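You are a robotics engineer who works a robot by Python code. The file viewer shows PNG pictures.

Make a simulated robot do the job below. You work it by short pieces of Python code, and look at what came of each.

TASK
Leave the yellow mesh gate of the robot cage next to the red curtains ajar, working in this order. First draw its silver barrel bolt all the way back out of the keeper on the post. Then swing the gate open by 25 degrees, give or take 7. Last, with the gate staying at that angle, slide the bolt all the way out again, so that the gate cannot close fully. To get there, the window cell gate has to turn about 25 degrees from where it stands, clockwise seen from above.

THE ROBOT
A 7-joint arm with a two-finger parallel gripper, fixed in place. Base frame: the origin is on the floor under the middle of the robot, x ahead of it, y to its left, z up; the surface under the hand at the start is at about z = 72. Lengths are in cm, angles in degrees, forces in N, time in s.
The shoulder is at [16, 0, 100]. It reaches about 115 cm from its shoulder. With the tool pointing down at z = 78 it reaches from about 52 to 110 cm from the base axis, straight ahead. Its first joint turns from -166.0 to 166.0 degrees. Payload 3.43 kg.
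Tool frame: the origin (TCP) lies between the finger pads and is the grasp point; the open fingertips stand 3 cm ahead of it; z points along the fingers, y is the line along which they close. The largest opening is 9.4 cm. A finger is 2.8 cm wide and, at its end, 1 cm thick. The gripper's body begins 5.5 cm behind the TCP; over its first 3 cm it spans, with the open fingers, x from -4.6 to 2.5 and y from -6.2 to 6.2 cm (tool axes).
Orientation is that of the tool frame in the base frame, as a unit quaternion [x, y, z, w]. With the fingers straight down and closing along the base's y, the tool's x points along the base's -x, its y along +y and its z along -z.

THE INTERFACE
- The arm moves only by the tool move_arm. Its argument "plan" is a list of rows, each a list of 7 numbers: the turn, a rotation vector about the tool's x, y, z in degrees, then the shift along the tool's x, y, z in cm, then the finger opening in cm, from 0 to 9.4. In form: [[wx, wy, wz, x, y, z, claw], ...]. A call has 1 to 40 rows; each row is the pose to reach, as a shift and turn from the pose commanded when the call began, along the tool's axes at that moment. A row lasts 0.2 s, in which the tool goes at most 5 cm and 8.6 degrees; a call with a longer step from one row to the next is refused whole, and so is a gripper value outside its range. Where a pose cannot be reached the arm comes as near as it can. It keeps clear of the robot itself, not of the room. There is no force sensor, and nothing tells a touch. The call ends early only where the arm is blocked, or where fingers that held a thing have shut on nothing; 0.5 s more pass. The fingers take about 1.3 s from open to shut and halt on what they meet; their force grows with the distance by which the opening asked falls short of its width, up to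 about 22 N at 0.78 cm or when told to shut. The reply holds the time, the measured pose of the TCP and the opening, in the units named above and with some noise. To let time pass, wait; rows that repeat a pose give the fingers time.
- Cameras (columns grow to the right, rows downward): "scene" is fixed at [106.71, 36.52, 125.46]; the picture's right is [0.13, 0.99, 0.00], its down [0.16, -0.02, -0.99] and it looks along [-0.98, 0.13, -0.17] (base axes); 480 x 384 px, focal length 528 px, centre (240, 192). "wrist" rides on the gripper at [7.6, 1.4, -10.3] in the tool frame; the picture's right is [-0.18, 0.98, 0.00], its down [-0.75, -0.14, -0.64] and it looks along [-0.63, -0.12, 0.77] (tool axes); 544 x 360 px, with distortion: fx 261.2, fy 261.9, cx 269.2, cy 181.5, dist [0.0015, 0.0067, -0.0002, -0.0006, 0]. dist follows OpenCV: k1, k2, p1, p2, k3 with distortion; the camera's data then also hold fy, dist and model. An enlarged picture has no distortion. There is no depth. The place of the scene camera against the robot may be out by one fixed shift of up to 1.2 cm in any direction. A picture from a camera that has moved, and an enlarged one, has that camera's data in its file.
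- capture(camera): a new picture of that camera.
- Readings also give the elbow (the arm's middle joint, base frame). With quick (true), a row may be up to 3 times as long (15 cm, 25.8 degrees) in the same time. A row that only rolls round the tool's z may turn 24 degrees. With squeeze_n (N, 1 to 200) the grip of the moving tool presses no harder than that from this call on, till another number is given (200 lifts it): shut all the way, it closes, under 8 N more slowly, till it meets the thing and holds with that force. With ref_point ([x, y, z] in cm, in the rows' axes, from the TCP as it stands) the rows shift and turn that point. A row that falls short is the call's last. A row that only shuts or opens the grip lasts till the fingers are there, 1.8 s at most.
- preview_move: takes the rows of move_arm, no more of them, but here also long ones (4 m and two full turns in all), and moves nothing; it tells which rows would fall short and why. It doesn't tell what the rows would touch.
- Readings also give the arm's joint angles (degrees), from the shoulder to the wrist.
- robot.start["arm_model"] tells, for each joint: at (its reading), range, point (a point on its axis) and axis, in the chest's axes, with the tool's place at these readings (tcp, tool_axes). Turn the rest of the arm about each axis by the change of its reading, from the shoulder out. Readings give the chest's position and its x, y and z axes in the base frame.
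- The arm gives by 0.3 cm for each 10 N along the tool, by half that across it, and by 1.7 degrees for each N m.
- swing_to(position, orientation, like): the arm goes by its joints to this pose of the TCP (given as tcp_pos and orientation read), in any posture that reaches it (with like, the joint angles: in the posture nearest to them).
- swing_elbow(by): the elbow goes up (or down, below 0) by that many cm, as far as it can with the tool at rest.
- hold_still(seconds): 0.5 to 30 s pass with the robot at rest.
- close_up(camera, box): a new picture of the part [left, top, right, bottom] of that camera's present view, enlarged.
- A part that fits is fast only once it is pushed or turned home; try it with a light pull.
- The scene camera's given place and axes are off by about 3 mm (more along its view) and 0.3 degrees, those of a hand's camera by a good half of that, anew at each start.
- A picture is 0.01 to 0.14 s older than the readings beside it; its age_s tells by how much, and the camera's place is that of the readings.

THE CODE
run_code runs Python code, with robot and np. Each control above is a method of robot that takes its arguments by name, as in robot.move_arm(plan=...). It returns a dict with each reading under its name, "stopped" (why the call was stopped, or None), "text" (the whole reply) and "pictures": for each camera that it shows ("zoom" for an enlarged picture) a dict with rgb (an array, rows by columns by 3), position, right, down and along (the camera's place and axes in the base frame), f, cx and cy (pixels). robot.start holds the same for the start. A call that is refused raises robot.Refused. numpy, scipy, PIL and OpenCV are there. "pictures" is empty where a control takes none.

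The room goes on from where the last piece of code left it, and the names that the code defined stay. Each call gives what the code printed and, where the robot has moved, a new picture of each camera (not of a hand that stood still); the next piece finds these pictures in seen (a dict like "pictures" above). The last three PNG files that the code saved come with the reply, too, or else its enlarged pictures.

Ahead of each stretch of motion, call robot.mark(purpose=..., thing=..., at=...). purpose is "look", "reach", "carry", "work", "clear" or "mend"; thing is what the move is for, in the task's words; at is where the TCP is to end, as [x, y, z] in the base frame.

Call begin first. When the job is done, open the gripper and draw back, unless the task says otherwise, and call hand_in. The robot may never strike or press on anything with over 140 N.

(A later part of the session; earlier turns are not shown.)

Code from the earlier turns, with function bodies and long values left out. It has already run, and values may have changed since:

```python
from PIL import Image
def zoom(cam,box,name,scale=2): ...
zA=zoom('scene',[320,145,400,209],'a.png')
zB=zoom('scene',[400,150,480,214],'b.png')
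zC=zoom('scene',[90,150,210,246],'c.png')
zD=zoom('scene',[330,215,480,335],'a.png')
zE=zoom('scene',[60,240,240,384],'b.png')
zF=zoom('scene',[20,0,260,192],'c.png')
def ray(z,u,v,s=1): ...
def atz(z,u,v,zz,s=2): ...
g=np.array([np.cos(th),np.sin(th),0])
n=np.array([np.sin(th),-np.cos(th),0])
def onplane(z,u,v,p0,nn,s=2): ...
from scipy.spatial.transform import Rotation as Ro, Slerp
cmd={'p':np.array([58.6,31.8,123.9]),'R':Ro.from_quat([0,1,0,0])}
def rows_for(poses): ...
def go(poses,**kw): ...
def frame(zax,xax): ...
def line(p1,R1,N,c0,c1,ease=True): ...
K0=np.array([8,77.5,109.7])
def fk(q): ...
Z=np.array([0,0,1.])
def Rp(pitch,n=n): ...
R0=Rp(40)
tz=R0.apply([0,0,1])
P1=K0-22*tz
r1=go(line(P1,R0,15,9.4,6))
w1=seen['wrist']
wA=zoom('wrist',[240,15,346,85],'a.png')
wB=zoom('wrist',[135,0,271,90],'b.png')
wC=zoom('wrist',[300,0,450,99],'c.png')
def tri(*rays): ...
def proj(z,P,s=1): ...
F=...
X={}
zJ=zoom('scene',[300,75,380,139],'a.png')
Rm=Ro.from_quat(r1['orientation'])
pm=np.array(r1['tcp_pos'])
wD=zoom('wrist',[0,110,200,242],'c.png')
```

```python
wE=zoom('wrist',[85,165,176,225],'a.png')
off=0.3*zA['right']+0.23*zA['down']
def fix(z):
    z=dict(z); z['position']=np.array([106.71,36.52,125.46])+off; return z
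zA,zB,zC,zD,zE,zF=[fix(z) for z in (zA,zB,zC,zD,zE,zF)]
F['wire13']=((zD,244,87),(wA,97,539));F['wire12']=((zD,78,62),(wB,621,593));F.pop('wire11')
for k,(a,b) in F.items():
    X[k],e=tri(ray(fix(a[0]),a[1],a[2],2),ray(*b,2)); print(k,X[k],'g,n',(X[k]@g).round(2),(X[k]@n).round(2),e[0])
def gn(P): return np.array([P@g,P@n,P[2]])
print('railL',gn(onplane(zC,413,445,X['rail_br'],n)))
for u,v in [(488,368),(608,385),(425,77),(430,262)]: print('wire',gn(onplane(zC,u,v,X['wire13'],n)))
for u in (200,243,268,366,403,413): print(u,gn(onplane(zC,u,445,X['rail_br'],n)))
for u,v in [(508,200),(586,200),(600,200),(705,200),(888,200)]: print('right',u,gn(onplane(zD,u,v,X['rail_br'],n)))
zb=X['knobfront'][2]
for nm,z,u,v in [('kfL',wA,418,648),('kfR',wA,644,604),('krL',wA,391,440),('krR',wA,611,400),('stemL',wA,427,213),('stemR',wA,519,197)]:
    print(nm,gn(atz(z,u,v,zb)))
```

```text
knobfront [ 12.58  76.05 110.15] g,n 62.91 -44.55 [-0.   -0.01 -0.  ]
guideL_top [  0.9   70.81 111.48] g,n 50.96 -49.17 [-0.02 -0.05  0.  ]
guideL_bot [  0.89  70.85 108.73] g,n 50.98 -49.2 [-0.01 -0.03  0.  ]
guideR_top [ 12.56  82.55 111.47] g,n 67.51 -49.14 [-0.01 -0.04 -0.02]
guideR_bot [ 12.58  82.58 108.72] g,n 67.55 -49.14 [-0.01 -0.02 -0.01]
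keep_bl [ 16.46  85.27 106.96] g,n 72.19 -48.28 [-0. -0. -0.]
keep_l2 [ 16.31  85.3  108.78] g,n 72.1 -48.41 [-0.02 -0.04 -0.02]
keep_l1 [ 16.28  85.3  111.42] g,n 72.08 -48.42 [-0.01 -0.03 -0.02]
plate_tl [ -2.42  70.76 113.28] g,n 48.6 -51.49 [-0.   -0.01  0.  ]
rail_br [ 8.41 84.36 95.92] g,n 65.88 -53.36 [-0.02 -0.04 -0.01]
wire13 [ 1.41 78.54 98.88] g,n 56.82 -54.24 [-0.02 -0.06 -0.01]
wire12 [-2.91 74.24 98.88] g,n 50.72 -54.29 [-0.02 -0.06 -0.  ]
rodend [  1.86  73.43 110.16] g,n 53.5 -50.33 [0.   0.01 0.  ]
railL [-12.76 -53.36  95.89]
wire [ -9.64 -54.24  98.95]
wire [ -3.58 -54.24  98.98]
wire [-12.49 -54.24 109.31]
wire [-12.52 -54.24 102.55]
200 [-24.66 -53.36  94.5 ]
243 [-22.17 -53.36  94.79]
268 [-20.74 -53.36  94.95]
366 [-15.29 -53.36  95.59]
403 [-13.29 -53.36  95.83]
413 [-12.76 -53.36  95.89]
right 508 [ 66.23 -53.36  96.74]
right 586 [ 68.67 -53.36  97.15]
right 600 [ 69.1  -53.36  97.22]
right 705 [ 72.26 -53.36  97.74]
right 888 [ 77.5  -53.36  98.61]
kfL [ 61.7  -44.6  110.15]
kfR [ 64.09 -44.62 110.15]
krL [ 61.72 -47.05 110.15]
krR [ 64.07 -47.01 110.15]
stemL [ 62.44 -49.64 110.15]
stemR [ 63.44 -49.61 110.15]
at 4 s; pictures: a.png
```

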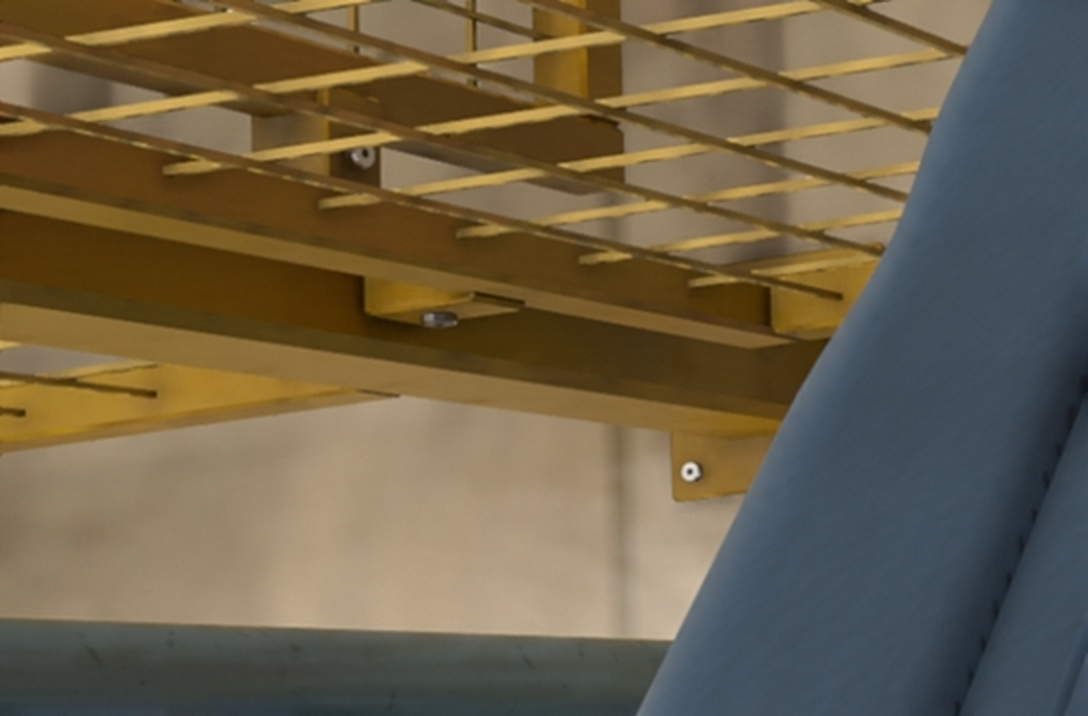

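```python
def P_(gg,nn,zz): return g*gg+n*nn+Z*zz
K=P_(62.9,-45.8,110.15)
G=K-1.0*tz
robot.mark(purpose='reach',thing='silver barrel bolt (its knob)',at=[float(x) for x in G])
p0=cmd['p'].copy(); d=G-p0; dl=g*(d@g); ps=[]
N=9
for i in range(1,N+1):
    t=i/N; s=0.3*t+0.7*np.sin(t*np.pi/2); sl=1-(1-s)**2
    ps.append((p0+(d-dl)*s+dl*sl,R0,6-1.0*min(1,t*1.5)))
r2=go(ps)
wF=zoom('wrist',[150,60,400,225],'a.png')
zK=fix(zoom('scene',[330,135,430,215],'b.png'))
print(proj(wF,P_(62.9,-44.55,110.15),2),proj(zK,P_(62.9,-44.55,110.15),2))
```

```text
time: 6.4
tcp_pos: [12.31, 76.44, 110.87]
orientation: [0.345, 0.839, 0.16, -0.39]
grip_width: 5.0
joint angles: [-68.2, 27.1, 20.9, 94.7, 50.8, 36.2, 92.9]
elbow: [24.31, 24.94, 142.47]
joints allow a turn about the tool's z of: [80.0, -350.0]
chest position: [16.07, -0.05, 99.76]
chest axes: [[1.0, 0.0, -0.0003], [0.0, 1.0, -0.0001], [0.0003, 0.0001, 1.0]]
err [0.08 0.05 0.08] [-0.13 -0.08  0.01]
[522.72 513.57] [474.27 476.14]
at 6 s; pictures: scene, wrist, a.png, b.png
```

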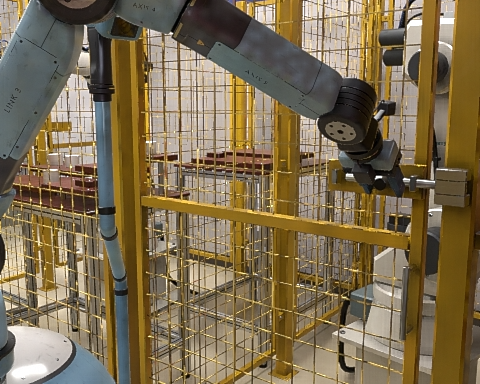

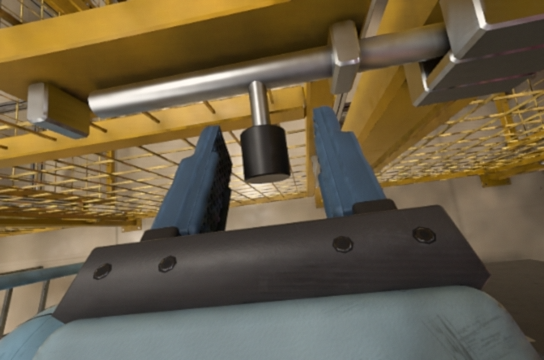

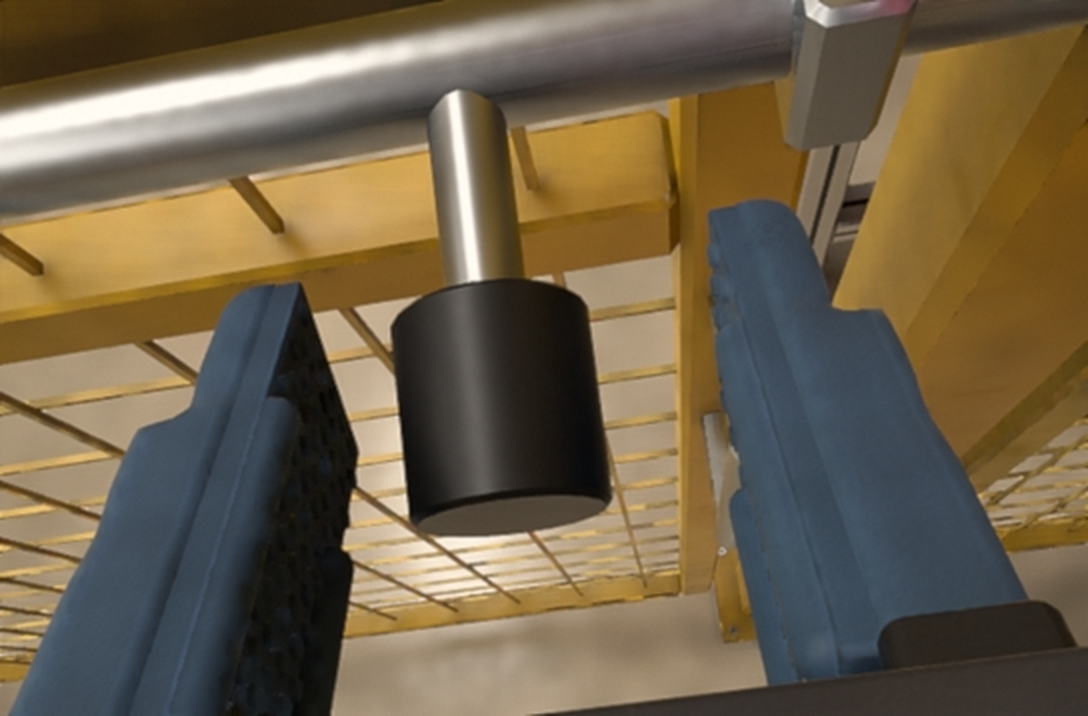

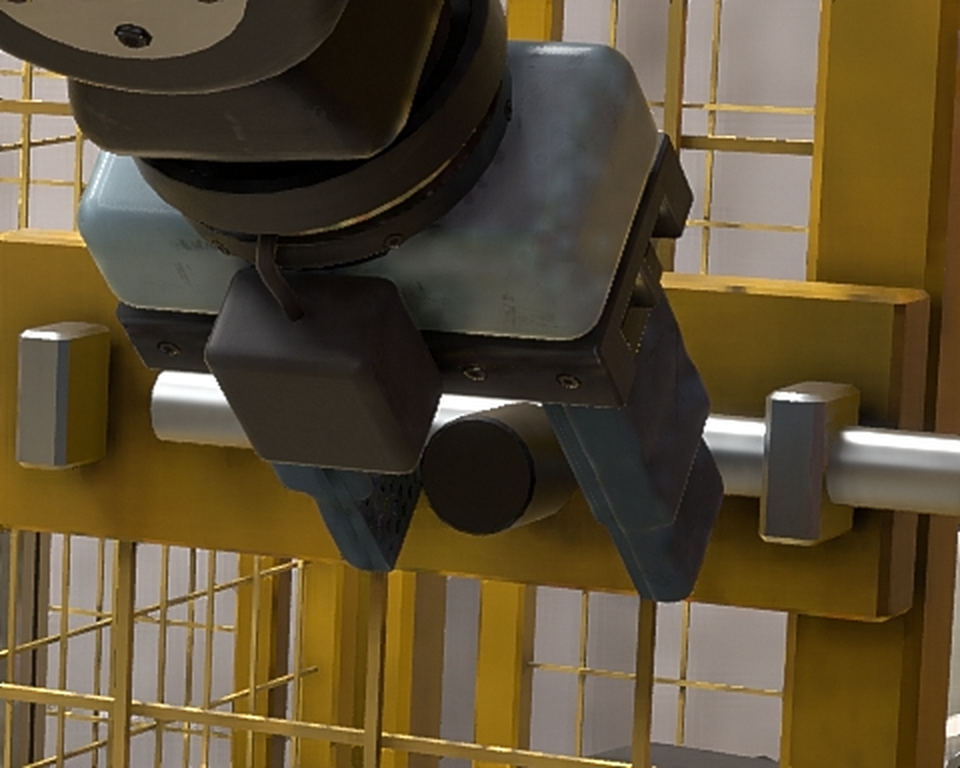

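```python
pm=np.array(r2['tcp_pos']);Rm=Ro.from_quat(r2['orientation'])
for u,v in [(301,283),(709,213)]:
    P=onplane(wF,u,v,pm+Rm.apply([0,0,3]),Rm.apply([0,0,1])); print(Rm.inv().apply(P-pm),gn(P))
for u,v in [(410,520),(612,497),(391,328),(590,308)]: print(gn(atz(wF,u,v,110.15)))
print(gn(tri(ray(wF,511,511,2),ray(wA,531,629,2))[0]),gn(pm),gn(cmd['p']))
wG=zoom('wrist',[330,0,544,141],'a.png')
wH=zoom('wrist',[0,30,214,171],'b.png')
```

```text
[ 1.12 -2.63  3.  ] [ 60.36 -48.03 109.8 ]
[1.12 2.62 3.  ] [ 65.61 -48.04 109.79]
[ 61.54 -44.67 110.15]
[ 63.97 -44.59 110.15]
[ 61.55 -47.09 110.15]
[ 64.01 -46.93 110.15]
[ 62.84 -44.56 110.22] [ 62.99 -45.02 110.87] [ 62.9  -45.03 110.79]
at 6 s; pictures: a.png, b.png
```

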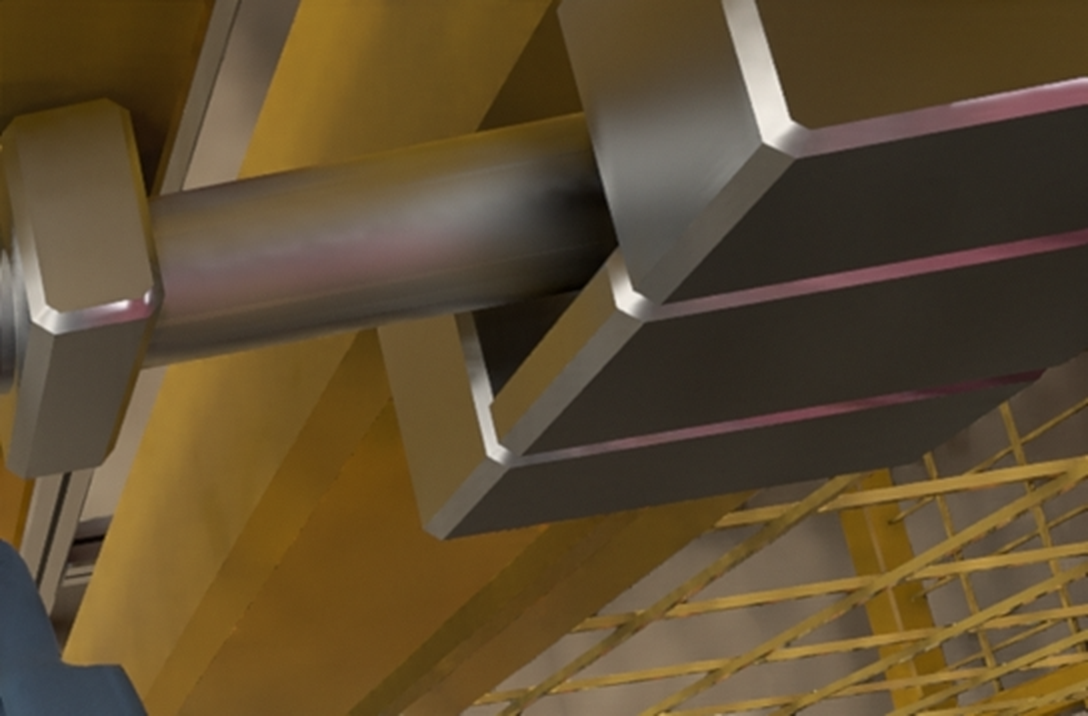

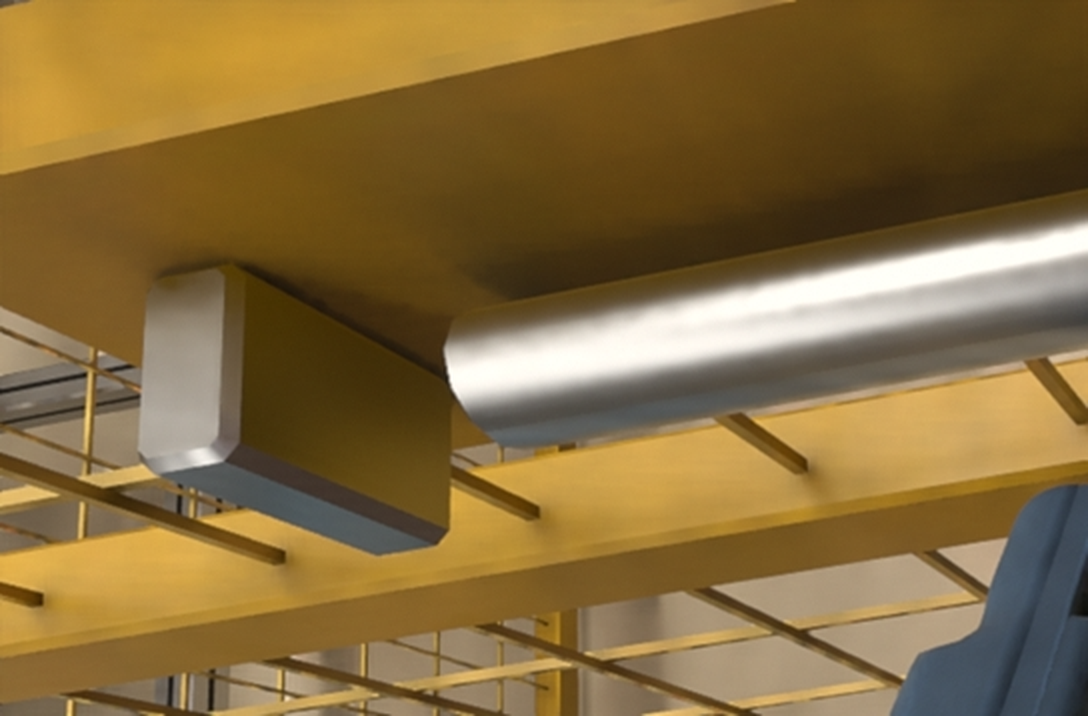

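```python
G0=G-0.2*g
robot.mark(purpose='reach',thing='silver barrel bolt (its knob)',at=[float(x) for x in G0])
r3=go([(G0,R0,3.5),(G0,R0,0)])
wg0=robot.close_up(camera='wrist',box=[290,0,490,132])['pictures']['zoom']
print(gn(np.array(r3['tcp_pos'])-cmd['p']))
if 1.9<r3['grip_width']<2.7:
    robot.mark(purpose='work',thing='draw the silver barrel bolt back out of the keeper',at=[float(x) for x in G0-2*g])
    r4=go([(G0-s*g,R0,0) for s in (0.4,1.0,1.6,2.0)])
    print(gn(np.array(r4['tcp_pos'])-cmd['p']))
    wG=zoom('wrist',[330,0,544,141],'a.png')
    zK=fix(zoom('scene',[400,150,480,214],'b.png'))
```

```text
time: 7.2
tcp_pos: [12.16, 76.31, 110.84]
orientation: [0.345, 0.838, 0.161, -0.39]
grip_width: 2.37
joint angles: [-68.2, 26.9, 21.1, 95.1, 51.0, 35.9, 92.8]
elbow: [24.18, 24.92, 142.55]
joints allow a turn about the tool's z of: [80.0, -350.0]
chest position: [16.07, -0.05, 99.76]
chest axes: [[1.0, 0.0, -0.0003], [0.0, 1.0, 0.0], [0.0003, 0.0, 1.0]]
err [0.07 0.07 0.05] [-0.02 -0.08 -0.07]
[0.09 0.   0.05]
time: 8.3
tcp_pos: [10.83, 74.92, 110.85]
orientation: [0.347, 0.837, 0.163, -0.39]
grip_width: 2.37
joint angles: [-68.2, 25.4, 22.0, 97.7, 52.3, 34.4, 92.1]
elbow: [23.69, 23.89, 143.27]
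joints allow a turn about the tool's z of: [90.0, -350.0]
chest position: [16.08, -0.05, 99.76]
chest axes: [[1.0, 0.0, -0.0003], [0.0, 1.0, -0.0001], [0.0003, 0.0001, 1.0]]
err [0.14 0.1  0.06] [ 0.1  -0.08 -0.39]
[0.17 0.03 0.06]
at 8 s; pictures: scene, wrist, a.png, b.png
```

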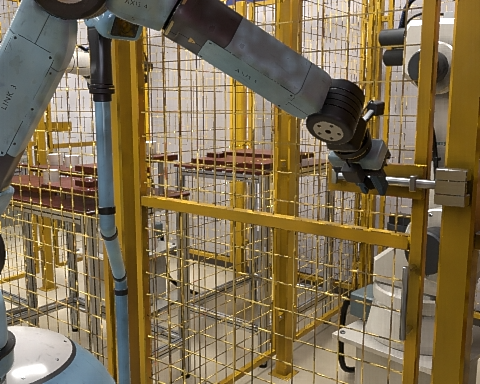

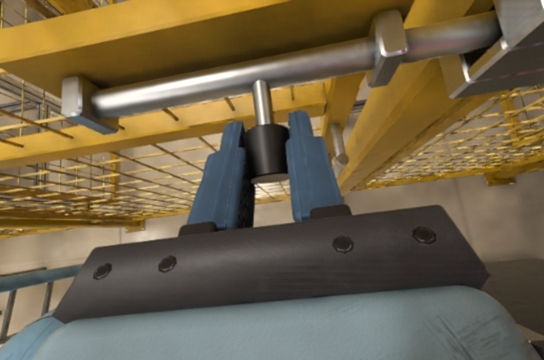

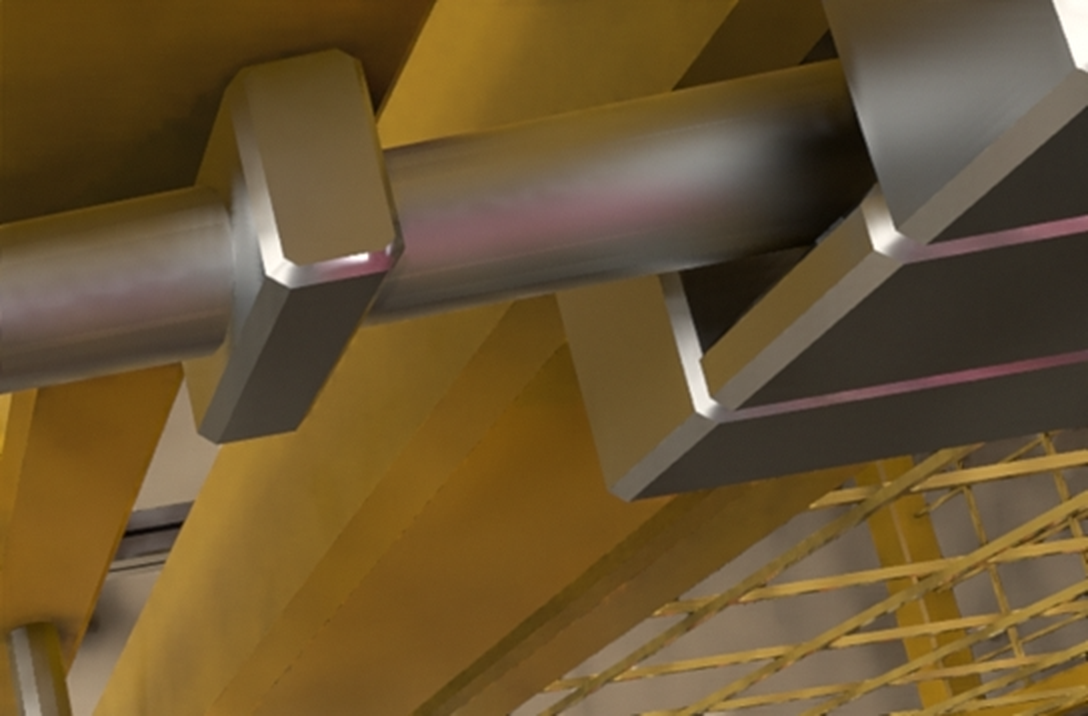

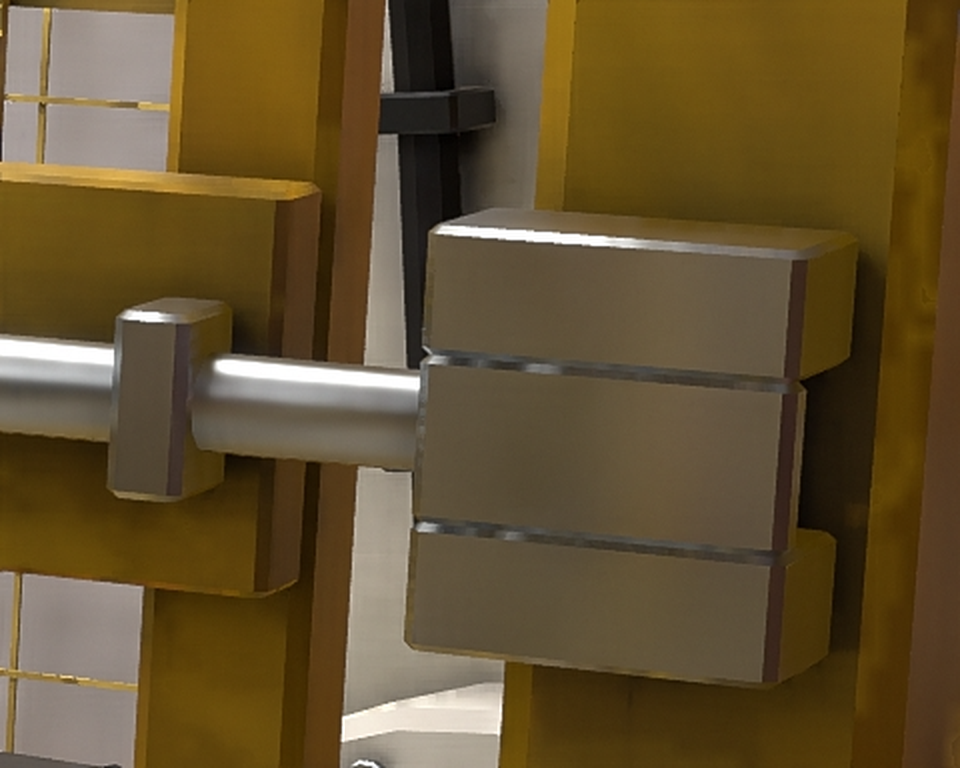

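```python
for u,v in [(815,246),(876,183),(836,60)]:
    p,d=ray(wG,u,v,2); print(gn(tri((p,d),(P_(60,-50.33,110.16),g))[0]))
robot.mark(purpose='work',thing='draw the silver barrel bolt back out of the keeper',at=[float(x) for x in G0-3.5*g])
r5=go([(G0-s*g,R0,0) for s in (2.4,3.0,3.5)])
print(gn(np.array(r5['tcp_pos'])-cmd['p']))
wG=zoom('wrist',[330,0,544,141],'a.png')
zK=fix(zoom('scene',[400,150,480,214],'b.png'))
```

```text
[ 72.82 -49.99 109.97]
[ 73.34 -50.2  110.08]
[ 72.8  -50.68 110.41]
time: 9.3
tcp_pos: [9.64, 73.76, 110.74]
orientation: [0.347, 0.837, 0.163, -0.39]
grip_width: 2.37
joint angles: [-68.3, 24.2, 22.8, 99.7, 53.4, 33.2, 91.6]
elbow: [23.32, 22.86, 143.84]
joints allow a turn about the tool's z of: [90.0, -360.0]
chest position: [16.08, -0.05, 99.76]
chest axes: [[1.0, 0.0, -0.0004], [0.0, 1.0, -0.0001], [0.0004, 0.0001, 1.0]]
err [ 0.01  0.   -0.05] [ 0.1  -0.08 -0.39]
[ 0.01  0.   -0.05]
at 9 s; pictures: scene, wrist, a.png, b.png
```

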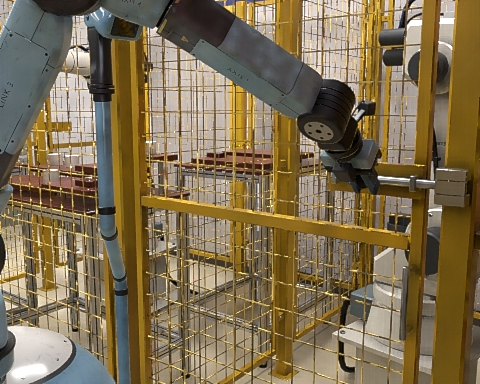

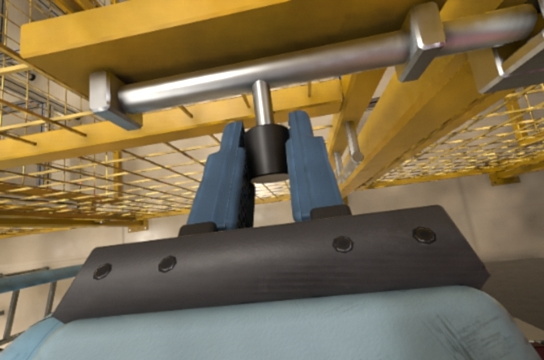

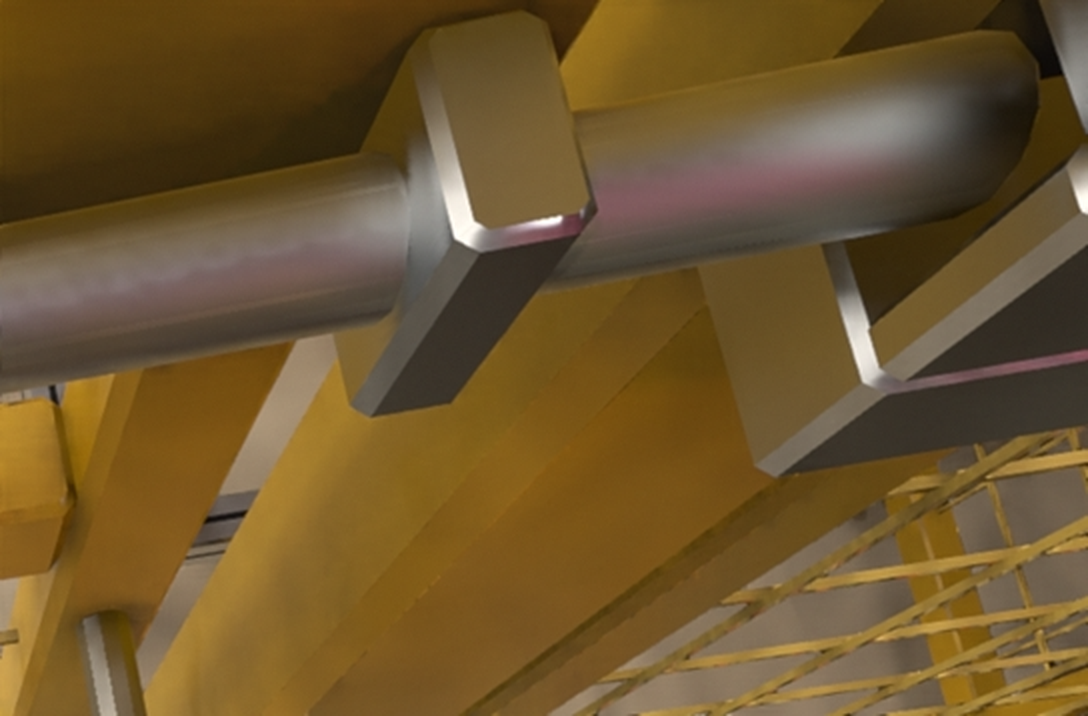

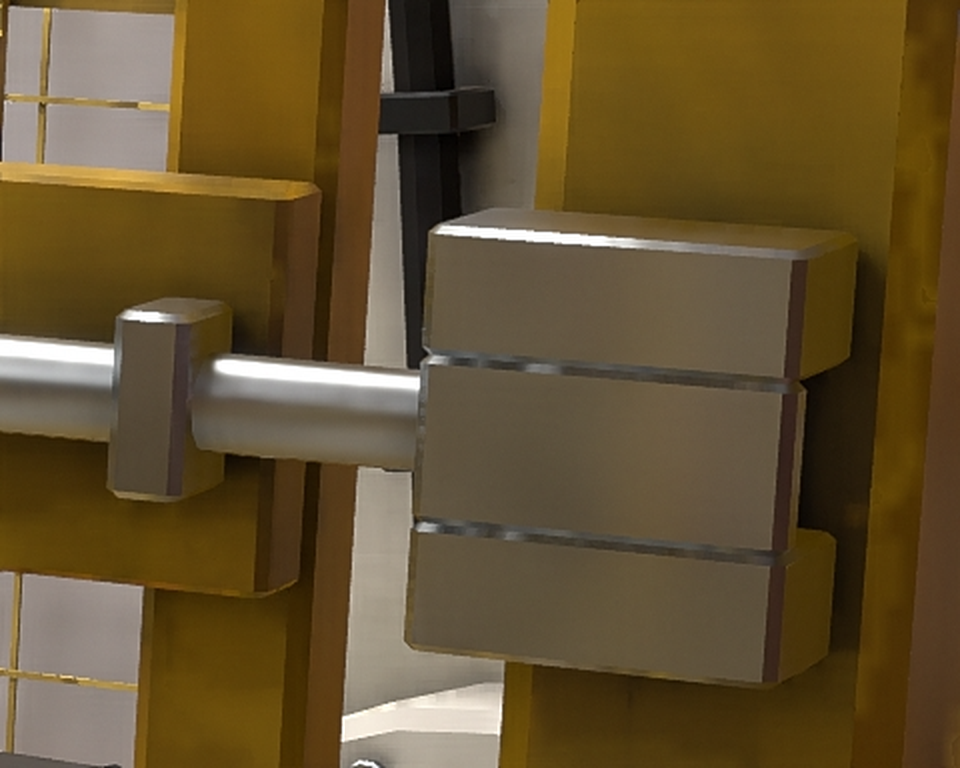

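```python
robot.mark(purpose='work',thing='draw the silver barrel bolt all the way back',at=[float(x) for x in G0-6*g])
def lag(r): return gn(np.array(r['tcp_pos'])-cmd['p']),(Ro.from_quat(r['orientation'])*cmd['R'].inv()).as_rotvec(degrees=True)
def goq(poses,**kw):
    r=robot.move_arm(plan=rows_for(poses),**kw)
    cmd['p']=np.array(poses[-1][0],float); cmd['R']=poses[-1][1]
    print(r['stopped'],gn(np.array(r['tcp_pos'])),r['grip_width'],*lag(r)); return r
s=5.2
r=goq([(G0-x*g,R0,0) for x in (4.1,4.7,5.2)])
while lag(r)[0][0]<0.28 and abs(lag(r)[1][2])<0.9 and s<7.5 and not r['stopped']:
    s+=0.6
    r=goq([(G0-(s-0.3)*g,R0,0),(G0-s*g,R0,0)])
print(s,r['text'])
wG=zoom('wrist',[330,0,544,141],'a.png')
zK=fix(zoom('scene',[400,150,480,214],'b.png'))
```

```text
None [ 57.43 -45.03 110.85] 2.37 [-0.07  0.    0.06] [ 0.1  -0.08 -0.39]
None [ 57.   -45.01 110.91] 2.37 [0.1  0.03 0.12] [ 0.1  -0.08 -0.39]
None [ 56.68 -44.9  110.82] 2.37 [0.38 0.13 0.03] [ 0.1  -0.08 -0.39]
6.3999999999999995 time: 11.6
tcp_pos: [7.95, 71.87, 110.82]
orientation: [0.347, 0.837, 0.163, -0.39]
grip_width: 2.37
joint angles: [-68.4, 22.3, 24.0, 102.8, 55.0, 31.4, 90.8]
elbow: [22.72, 21.47, 144.23]
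joints allow a turn about the tool's z of: [90.0, -360.0]
chest position: [16.1, -0.02, 99.75]
chest axes: [[1.0, 0.0, -0.0006], [0.0, 1.0, -0.0004], [0.0006, 0.0004, 1.0]]
at 12 s; pictures: scene, wrist, a.png, b.png
```

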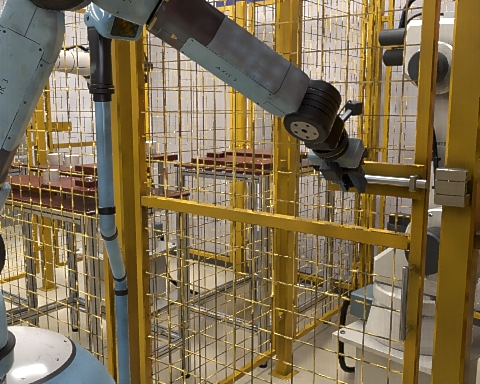

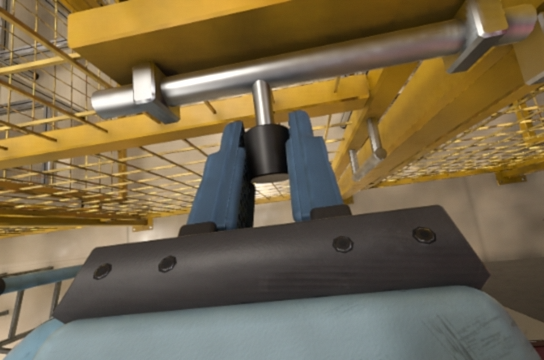

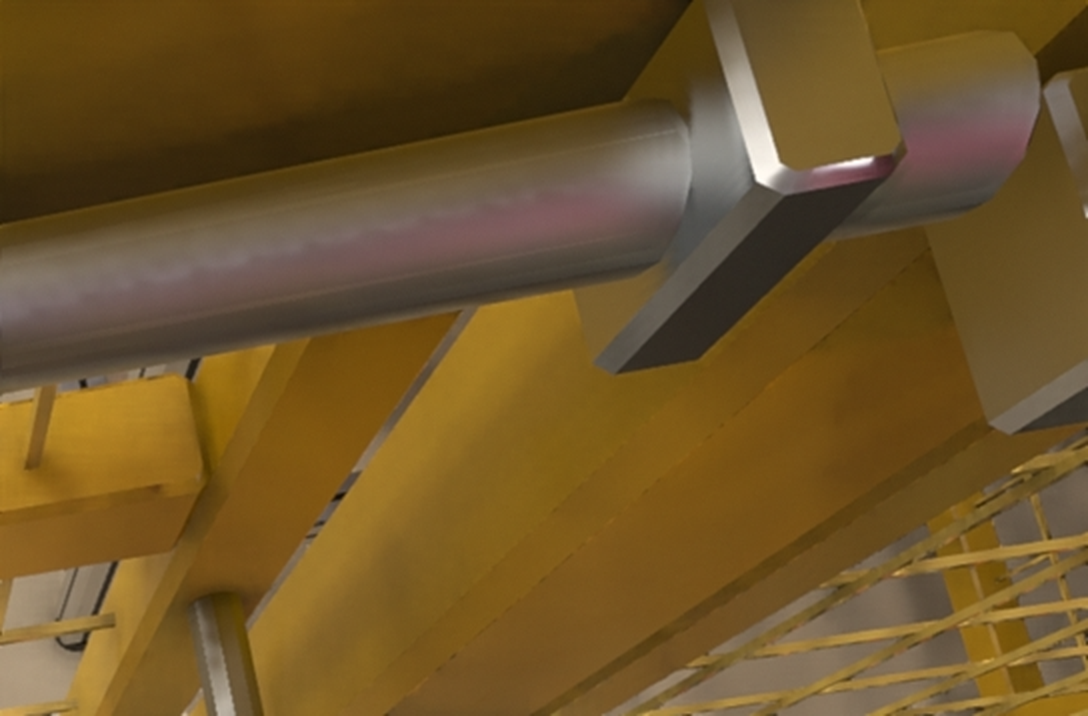

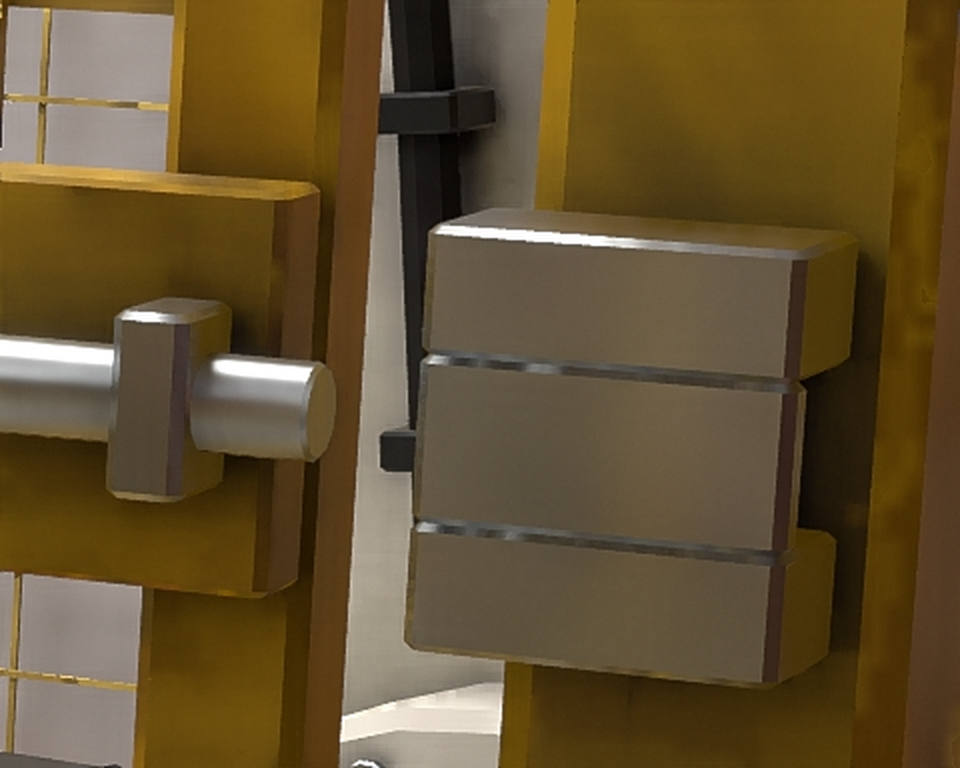

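```python
for sx,u,v in [(2,290,288),(3.5,478,252),(6.4,783,195)]:
    P=gn(atz(wG,u,v,111.5)); print(sx,P,P[0]-sx)
for sx,u,v in [(2,219,445),(3.5,372,417),(6.4,616,374)]:
    P=gn(atz(wG,u,v,108.75)); print(sx,P,P[0]-sx)
wH2=zoom('wrist',[40,20,254,161],'a.png')
print('tip',gn(onplane(zK,320,412,P_(0,-50.3,0),n)))
Hh=P_(-16.5,-54.0,110.15)
def gatepose(a,s,back=0,H=None):
    H=Hh if H is None else H
    Q=Ro.from_euler('z',-a,degrees=True); return H+Q.apply(G0-s*g-back*tz-H),Q*R0
ps=[(*gatepose(a,6.05),0) for a in (5,10,15,20,25)]+[(*gatepose(25,-0.3),0),(*gatepose(25,0,12),5)]
print([p[0] for p in ps])
print(robot.preview_move(plan=rows_for(ps))['text'])
```

```text
2 [ 63.02 -49.16 111.5 ] 61.015985276767694
3.5 [ 64.66 -49.16 111.5 ] 61.16391756716121
6.4 [ 67.23 -49.14 111.5 ] 60.82813026112337
2 [ 63.03 -49.12 108.75] 61.03081395327944
3.5 [ 64.68 -49.12 108.75] 61.180184679400085
6.4 [ 67.22 -49.1  108.75] 60.82148147267913
tip [ 69.92 -50.3  110.14]
[array([ 11.6 ,  66.73, 110.79]), array([ 14.89,  61.21, 110.79]), array([ 17.69,  55.42, 110.79]), array([ 19.98,  49.41, 110.79]), array([ 21.73,  43.22, 110.79]), array([ 27.68,  45.43, 110.79]), array([ 30.59,  36.7 , 118.51])]
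every row is in reach
at 12 s; pictures: scene, wrist, a.png
```

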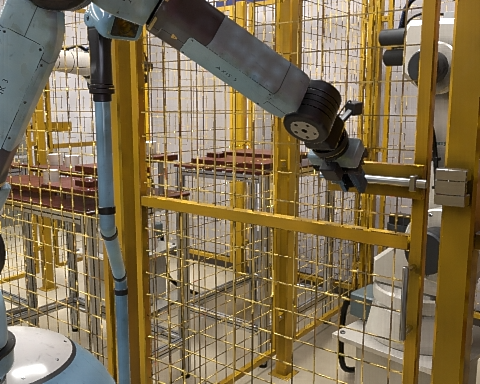

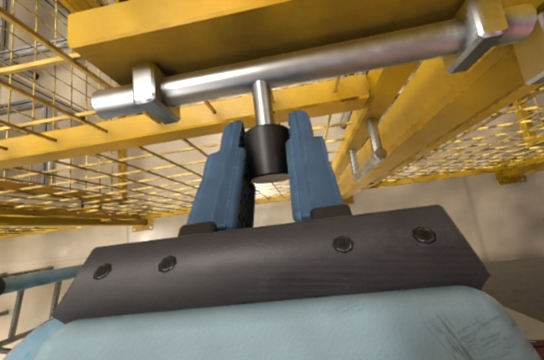

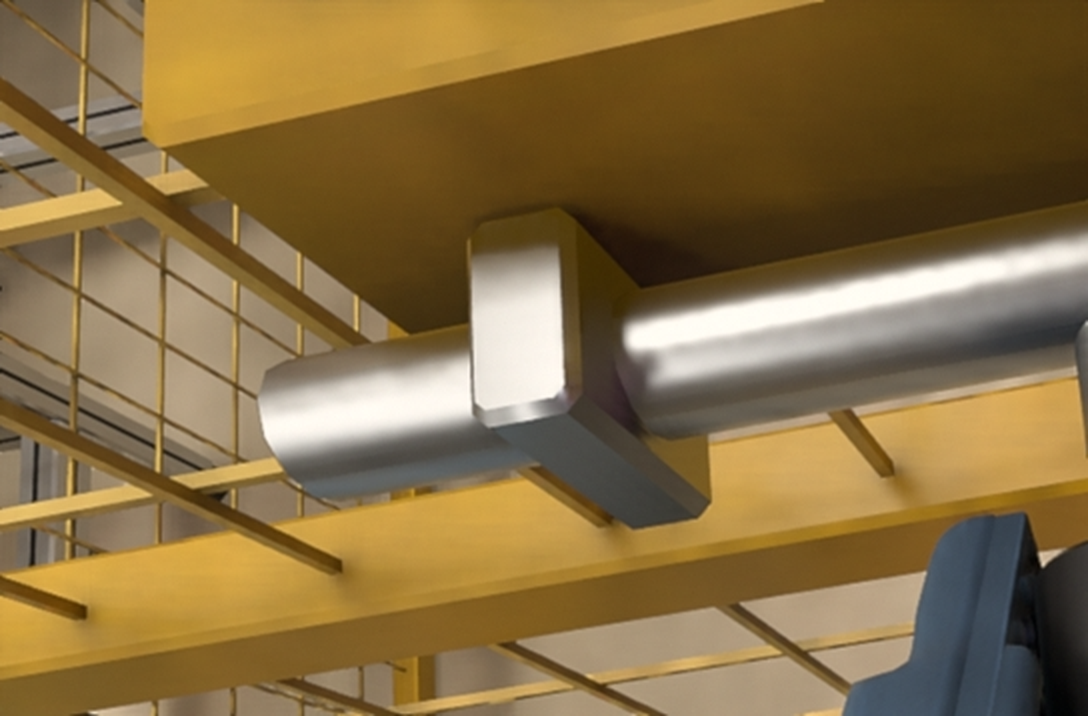

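```python
wG_back=wG
robot.mark(purpose='work',thing='swing the yellow mesh gate open by 25 degrees',at=[float(x) for x in gatepose(25,6.05)[0]])
angs=[0.3,1.0,2.1,3.5,5.0,6.5,7.9,9.0,9.7,10.0]
r=go([(*gatepose(a,6.2 if i==0 else 6.08),0) for i,a in enumerate(angs)])
print(cmd['R'].inv().apply(np.array(r['tcp_pos'])-cmd['p']))
wG=zoom('wrist',[330,0,544,141],'a.png')
zL=fix(zoom('scene',[90,150,210,246],'b.png'))
```

```text
time: 14.1
tcp_pos: [14.89, 61.09, 110.81]
orientation: [0.417, 0.803, 0.195, -0.378]
grip_width: 2.37
joint angles: [-57.1, 9.7, 25.9, 120.2, 70.3, 30.0, 79.2]
elbow: [21.03, 11.19, 148.37]
joints allow a turn about the tool's z of: [90.0, -360.0]
chest position: [16.07, -0.06, 99.76]
chest axes: [[1.0, 0.0, -0.0003], [0.0, 1.0, 0.0], [0.0003, 0.0, 1.0]]
err [ 0.02 -0.1   0.02] [ 0.22  0.3  -0.13]
[-0.05 -0.04 -0.08]
at 14 s; pictures: scene, wrist, a.png, b.png
```

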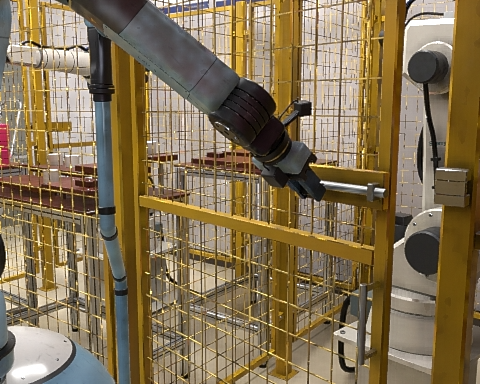

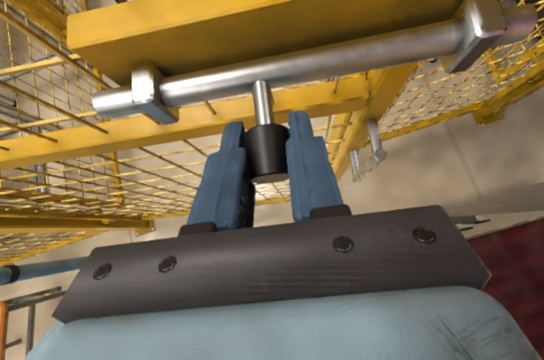

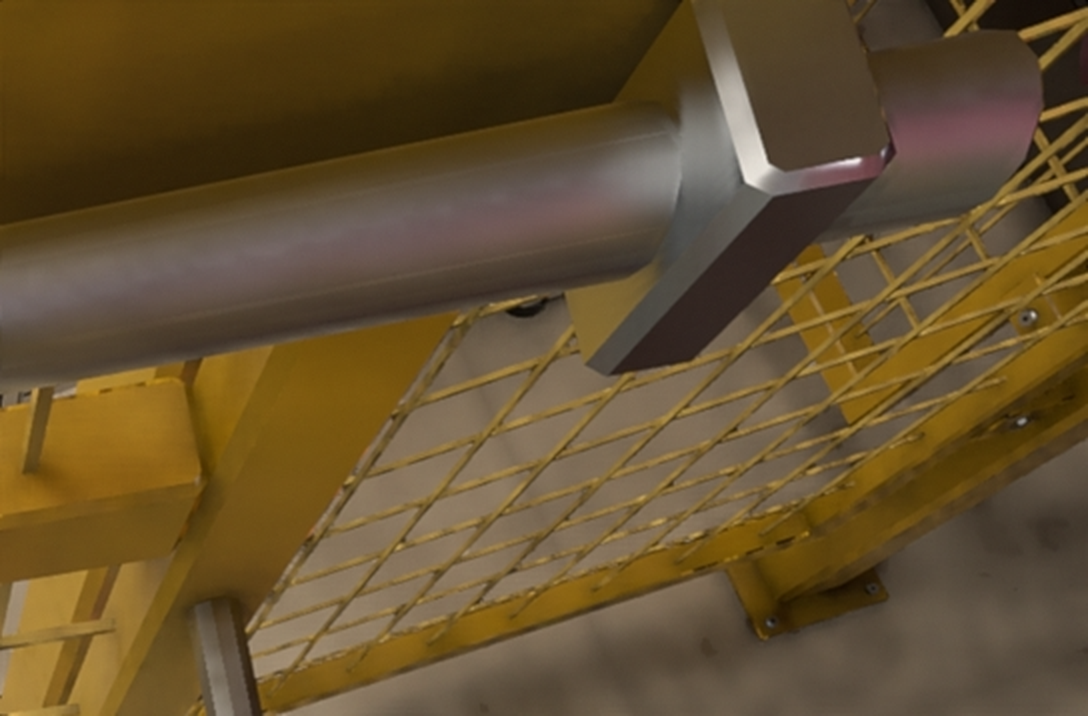

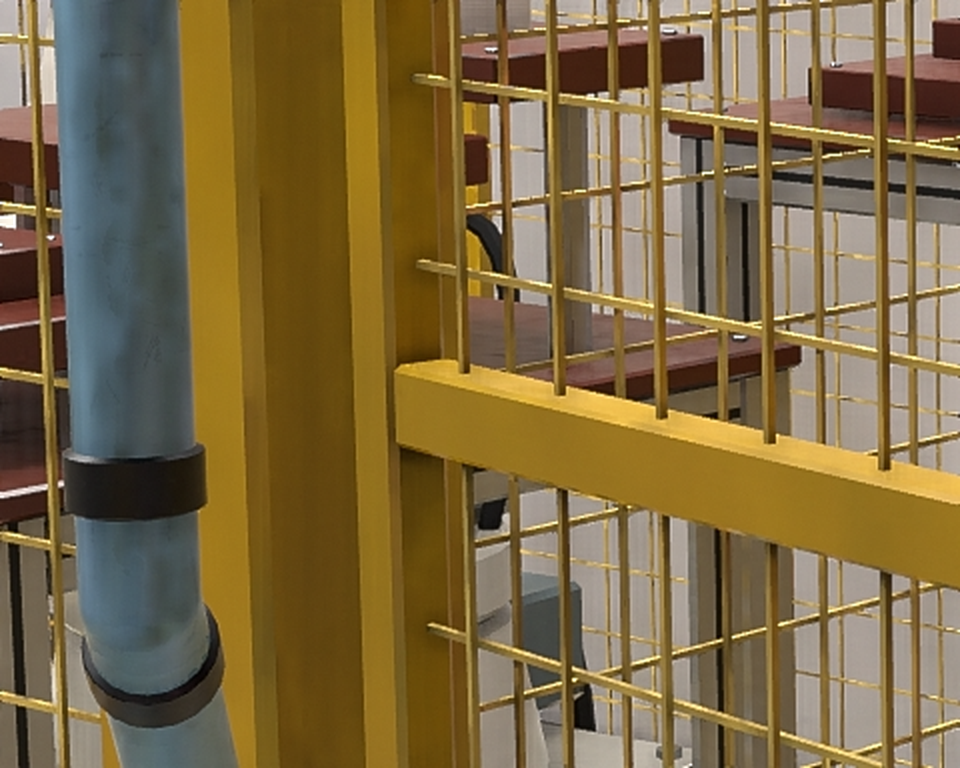

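```python
M,e=tri(ray(zE,325,275,2),ray(wD,262,605,2))
n25=Ro.from_euler('z',-25,degrees=True).apply(n)
print(M,e[0],'mast clearance',(M-Hh)@n25)
if (M-Hh)@n25>8:
    angs=[10.4,11.3,12.7,14.4,16.2,18.0,19.8,21.5,22.9,24.0,24.7,25.0]
    r=go([(*gatepose(a,6.08+0.14*(a-10)/15),0) for a in angs])
    print(cmd['R'].inv().apply(np.array(r['tcp_pos'])-cmd['p']))
    wG=zoom('wrist',[330,0,544,141],'a.png')
    zL=fix(zoom('scene',[110,130,330,306],'b.png'))
```

```text
[-29.24  23.53  76.14] [ 0.04  0.18 -0.15] mast clearance 9.757679674052413
time: 16.8
tcp_pos: [21.66, 43.23, 110.8]
orientation: [0.519, 0.743, 0.242, -0.348]
grip_width: 2.37
joint angles: [-47.5, -12.4, 18.5, 142.3, 80.2, 36.2, 73.1]
elbow: [10.4, -3.91, 149.43]
joints allow a turn about the tool's z of: [100.0, -240.0]
chest position: [16.06, -0.07, 99.76]
chest axes: [[1.0, 0.0, -0.0002], [0.0, 1.0, 0.0001], [0.0002, -0.0001, 1.0]]
err [0.09 0.06 0.01] [ 0.09  0.13 -0.13]
[0.02 0.11 0.02]
at 17 s; pictures: scene, wrist, a.png, b.png
```

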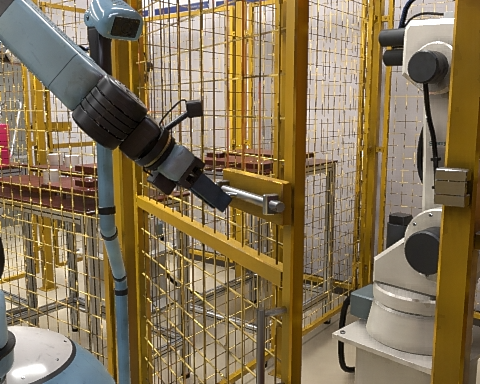

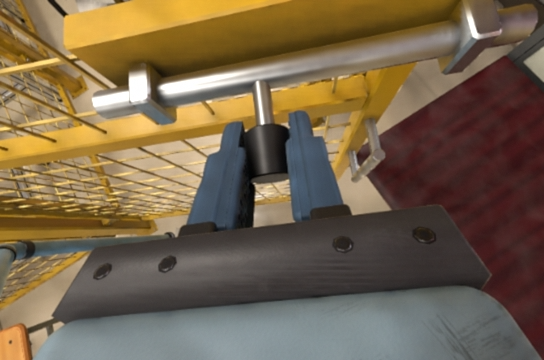

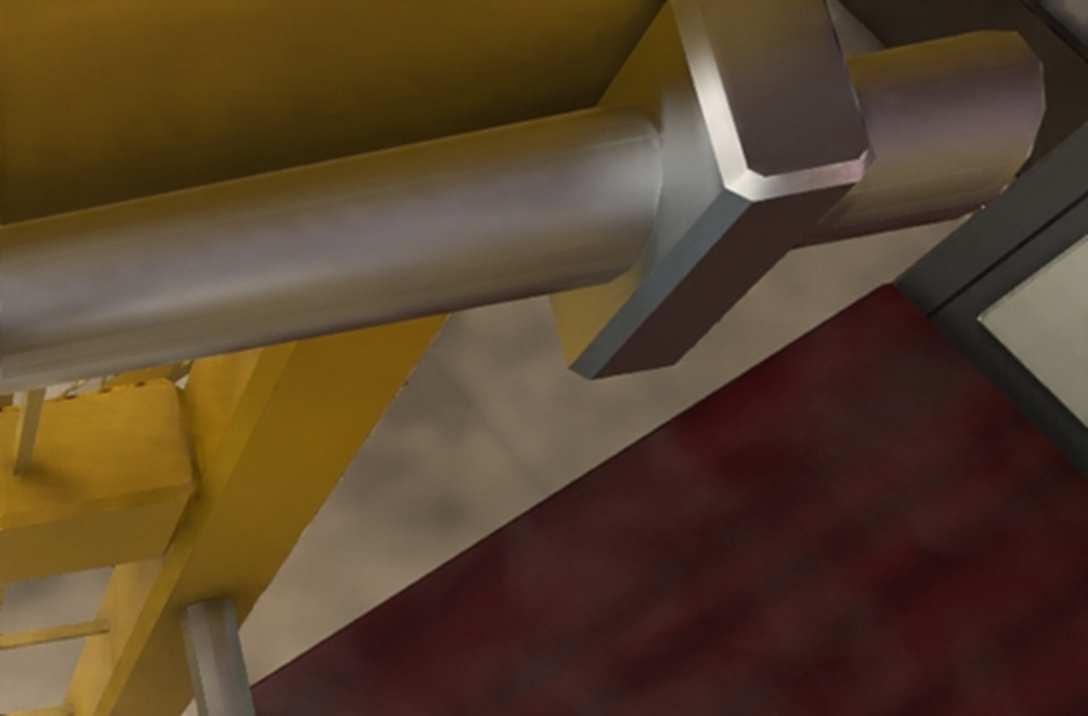

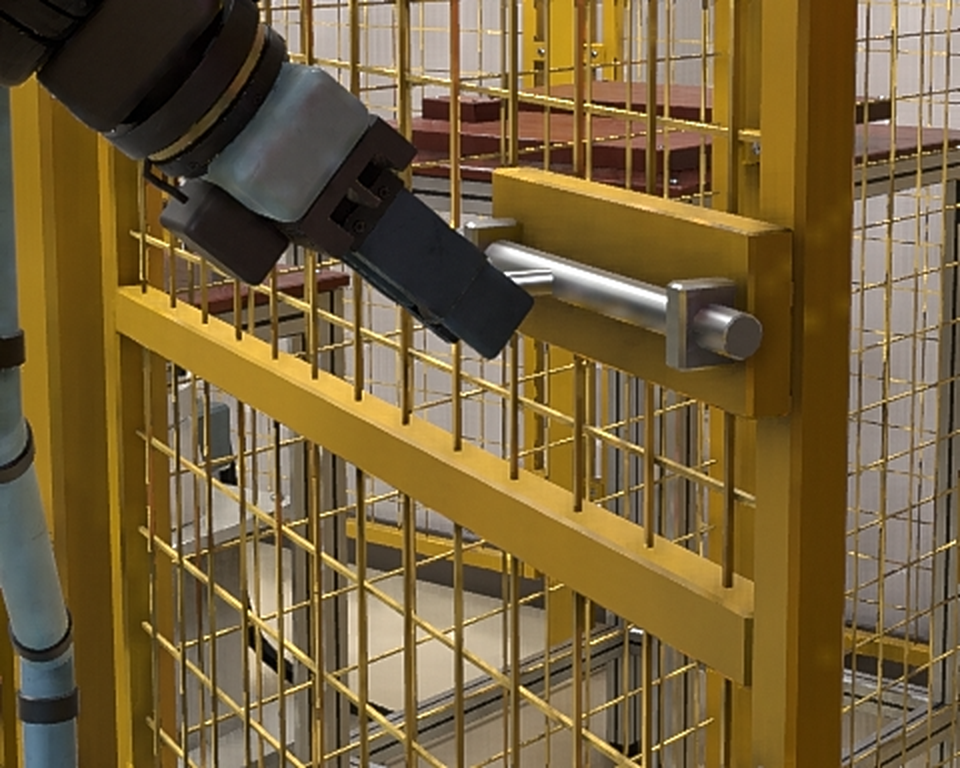

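```python
a=atz(zL,117,331,95.9); b=atz(zL,745,685,95.9)
ang=45.4-np.degrees(np.arctan2(*(b-a)[[1,0]])); print('gate angle',ang,a,b)
if abs(ang-25)<2:
    robot.mark(purpose='work',thing='slide the silver barrel bolt all the way out again',at=[float(x) for x in gatepose(25,0.05)[0]])
    r=go([(*gatepose(25,s),0) for s in (5.8,4.9,3.8,2.6,1.5,0.7,0.25,0.05)])
    print(cmd['R'].inv().apply(np.array(r['tcp_pos'])-cmd['p']))
    wg1=zoom('wrist',[290,0,490,132],'a.png')
    Image.fromarray(wg0['rgb']).resize((1088,716),Image.LANCZOS).save('b.png')
    zL=fix(zoom('scene',[110,130,330,306],'c.png'))
```

```text
gate angle 25.045116332665355 [-46.68  27.1   95.9 ] [26.51 54.26 95.9 ]
time: 18.7
tcp_pos: [26.96, 45.25, 110.72]
orientation: [0.518, 0.743, 0.24, -0.349]
grip_width: 2.37
joint angles: [-44.6, -6.7, 15.7, 137.7, 76.8, 39.0, 70.9]
elbow: [14.03, -0.25, 149.89]
joints allow a turn about the tool's z of: [100.0, -240.0]
chest position: [15.9, 0.03, 99.9]
chest axes: [[1.0, 0.0, 0.0004], [0.0, 1.0, 0.0001], [-0.0004, -0.0001, 1.0]]
err [-0.4  -0.06 -0.07] [0.02 0.31 0.07]
[-0.   -0.39  0.11]
at 19 s; pictures: scene, wrist, a.png, b.png, c.png
```

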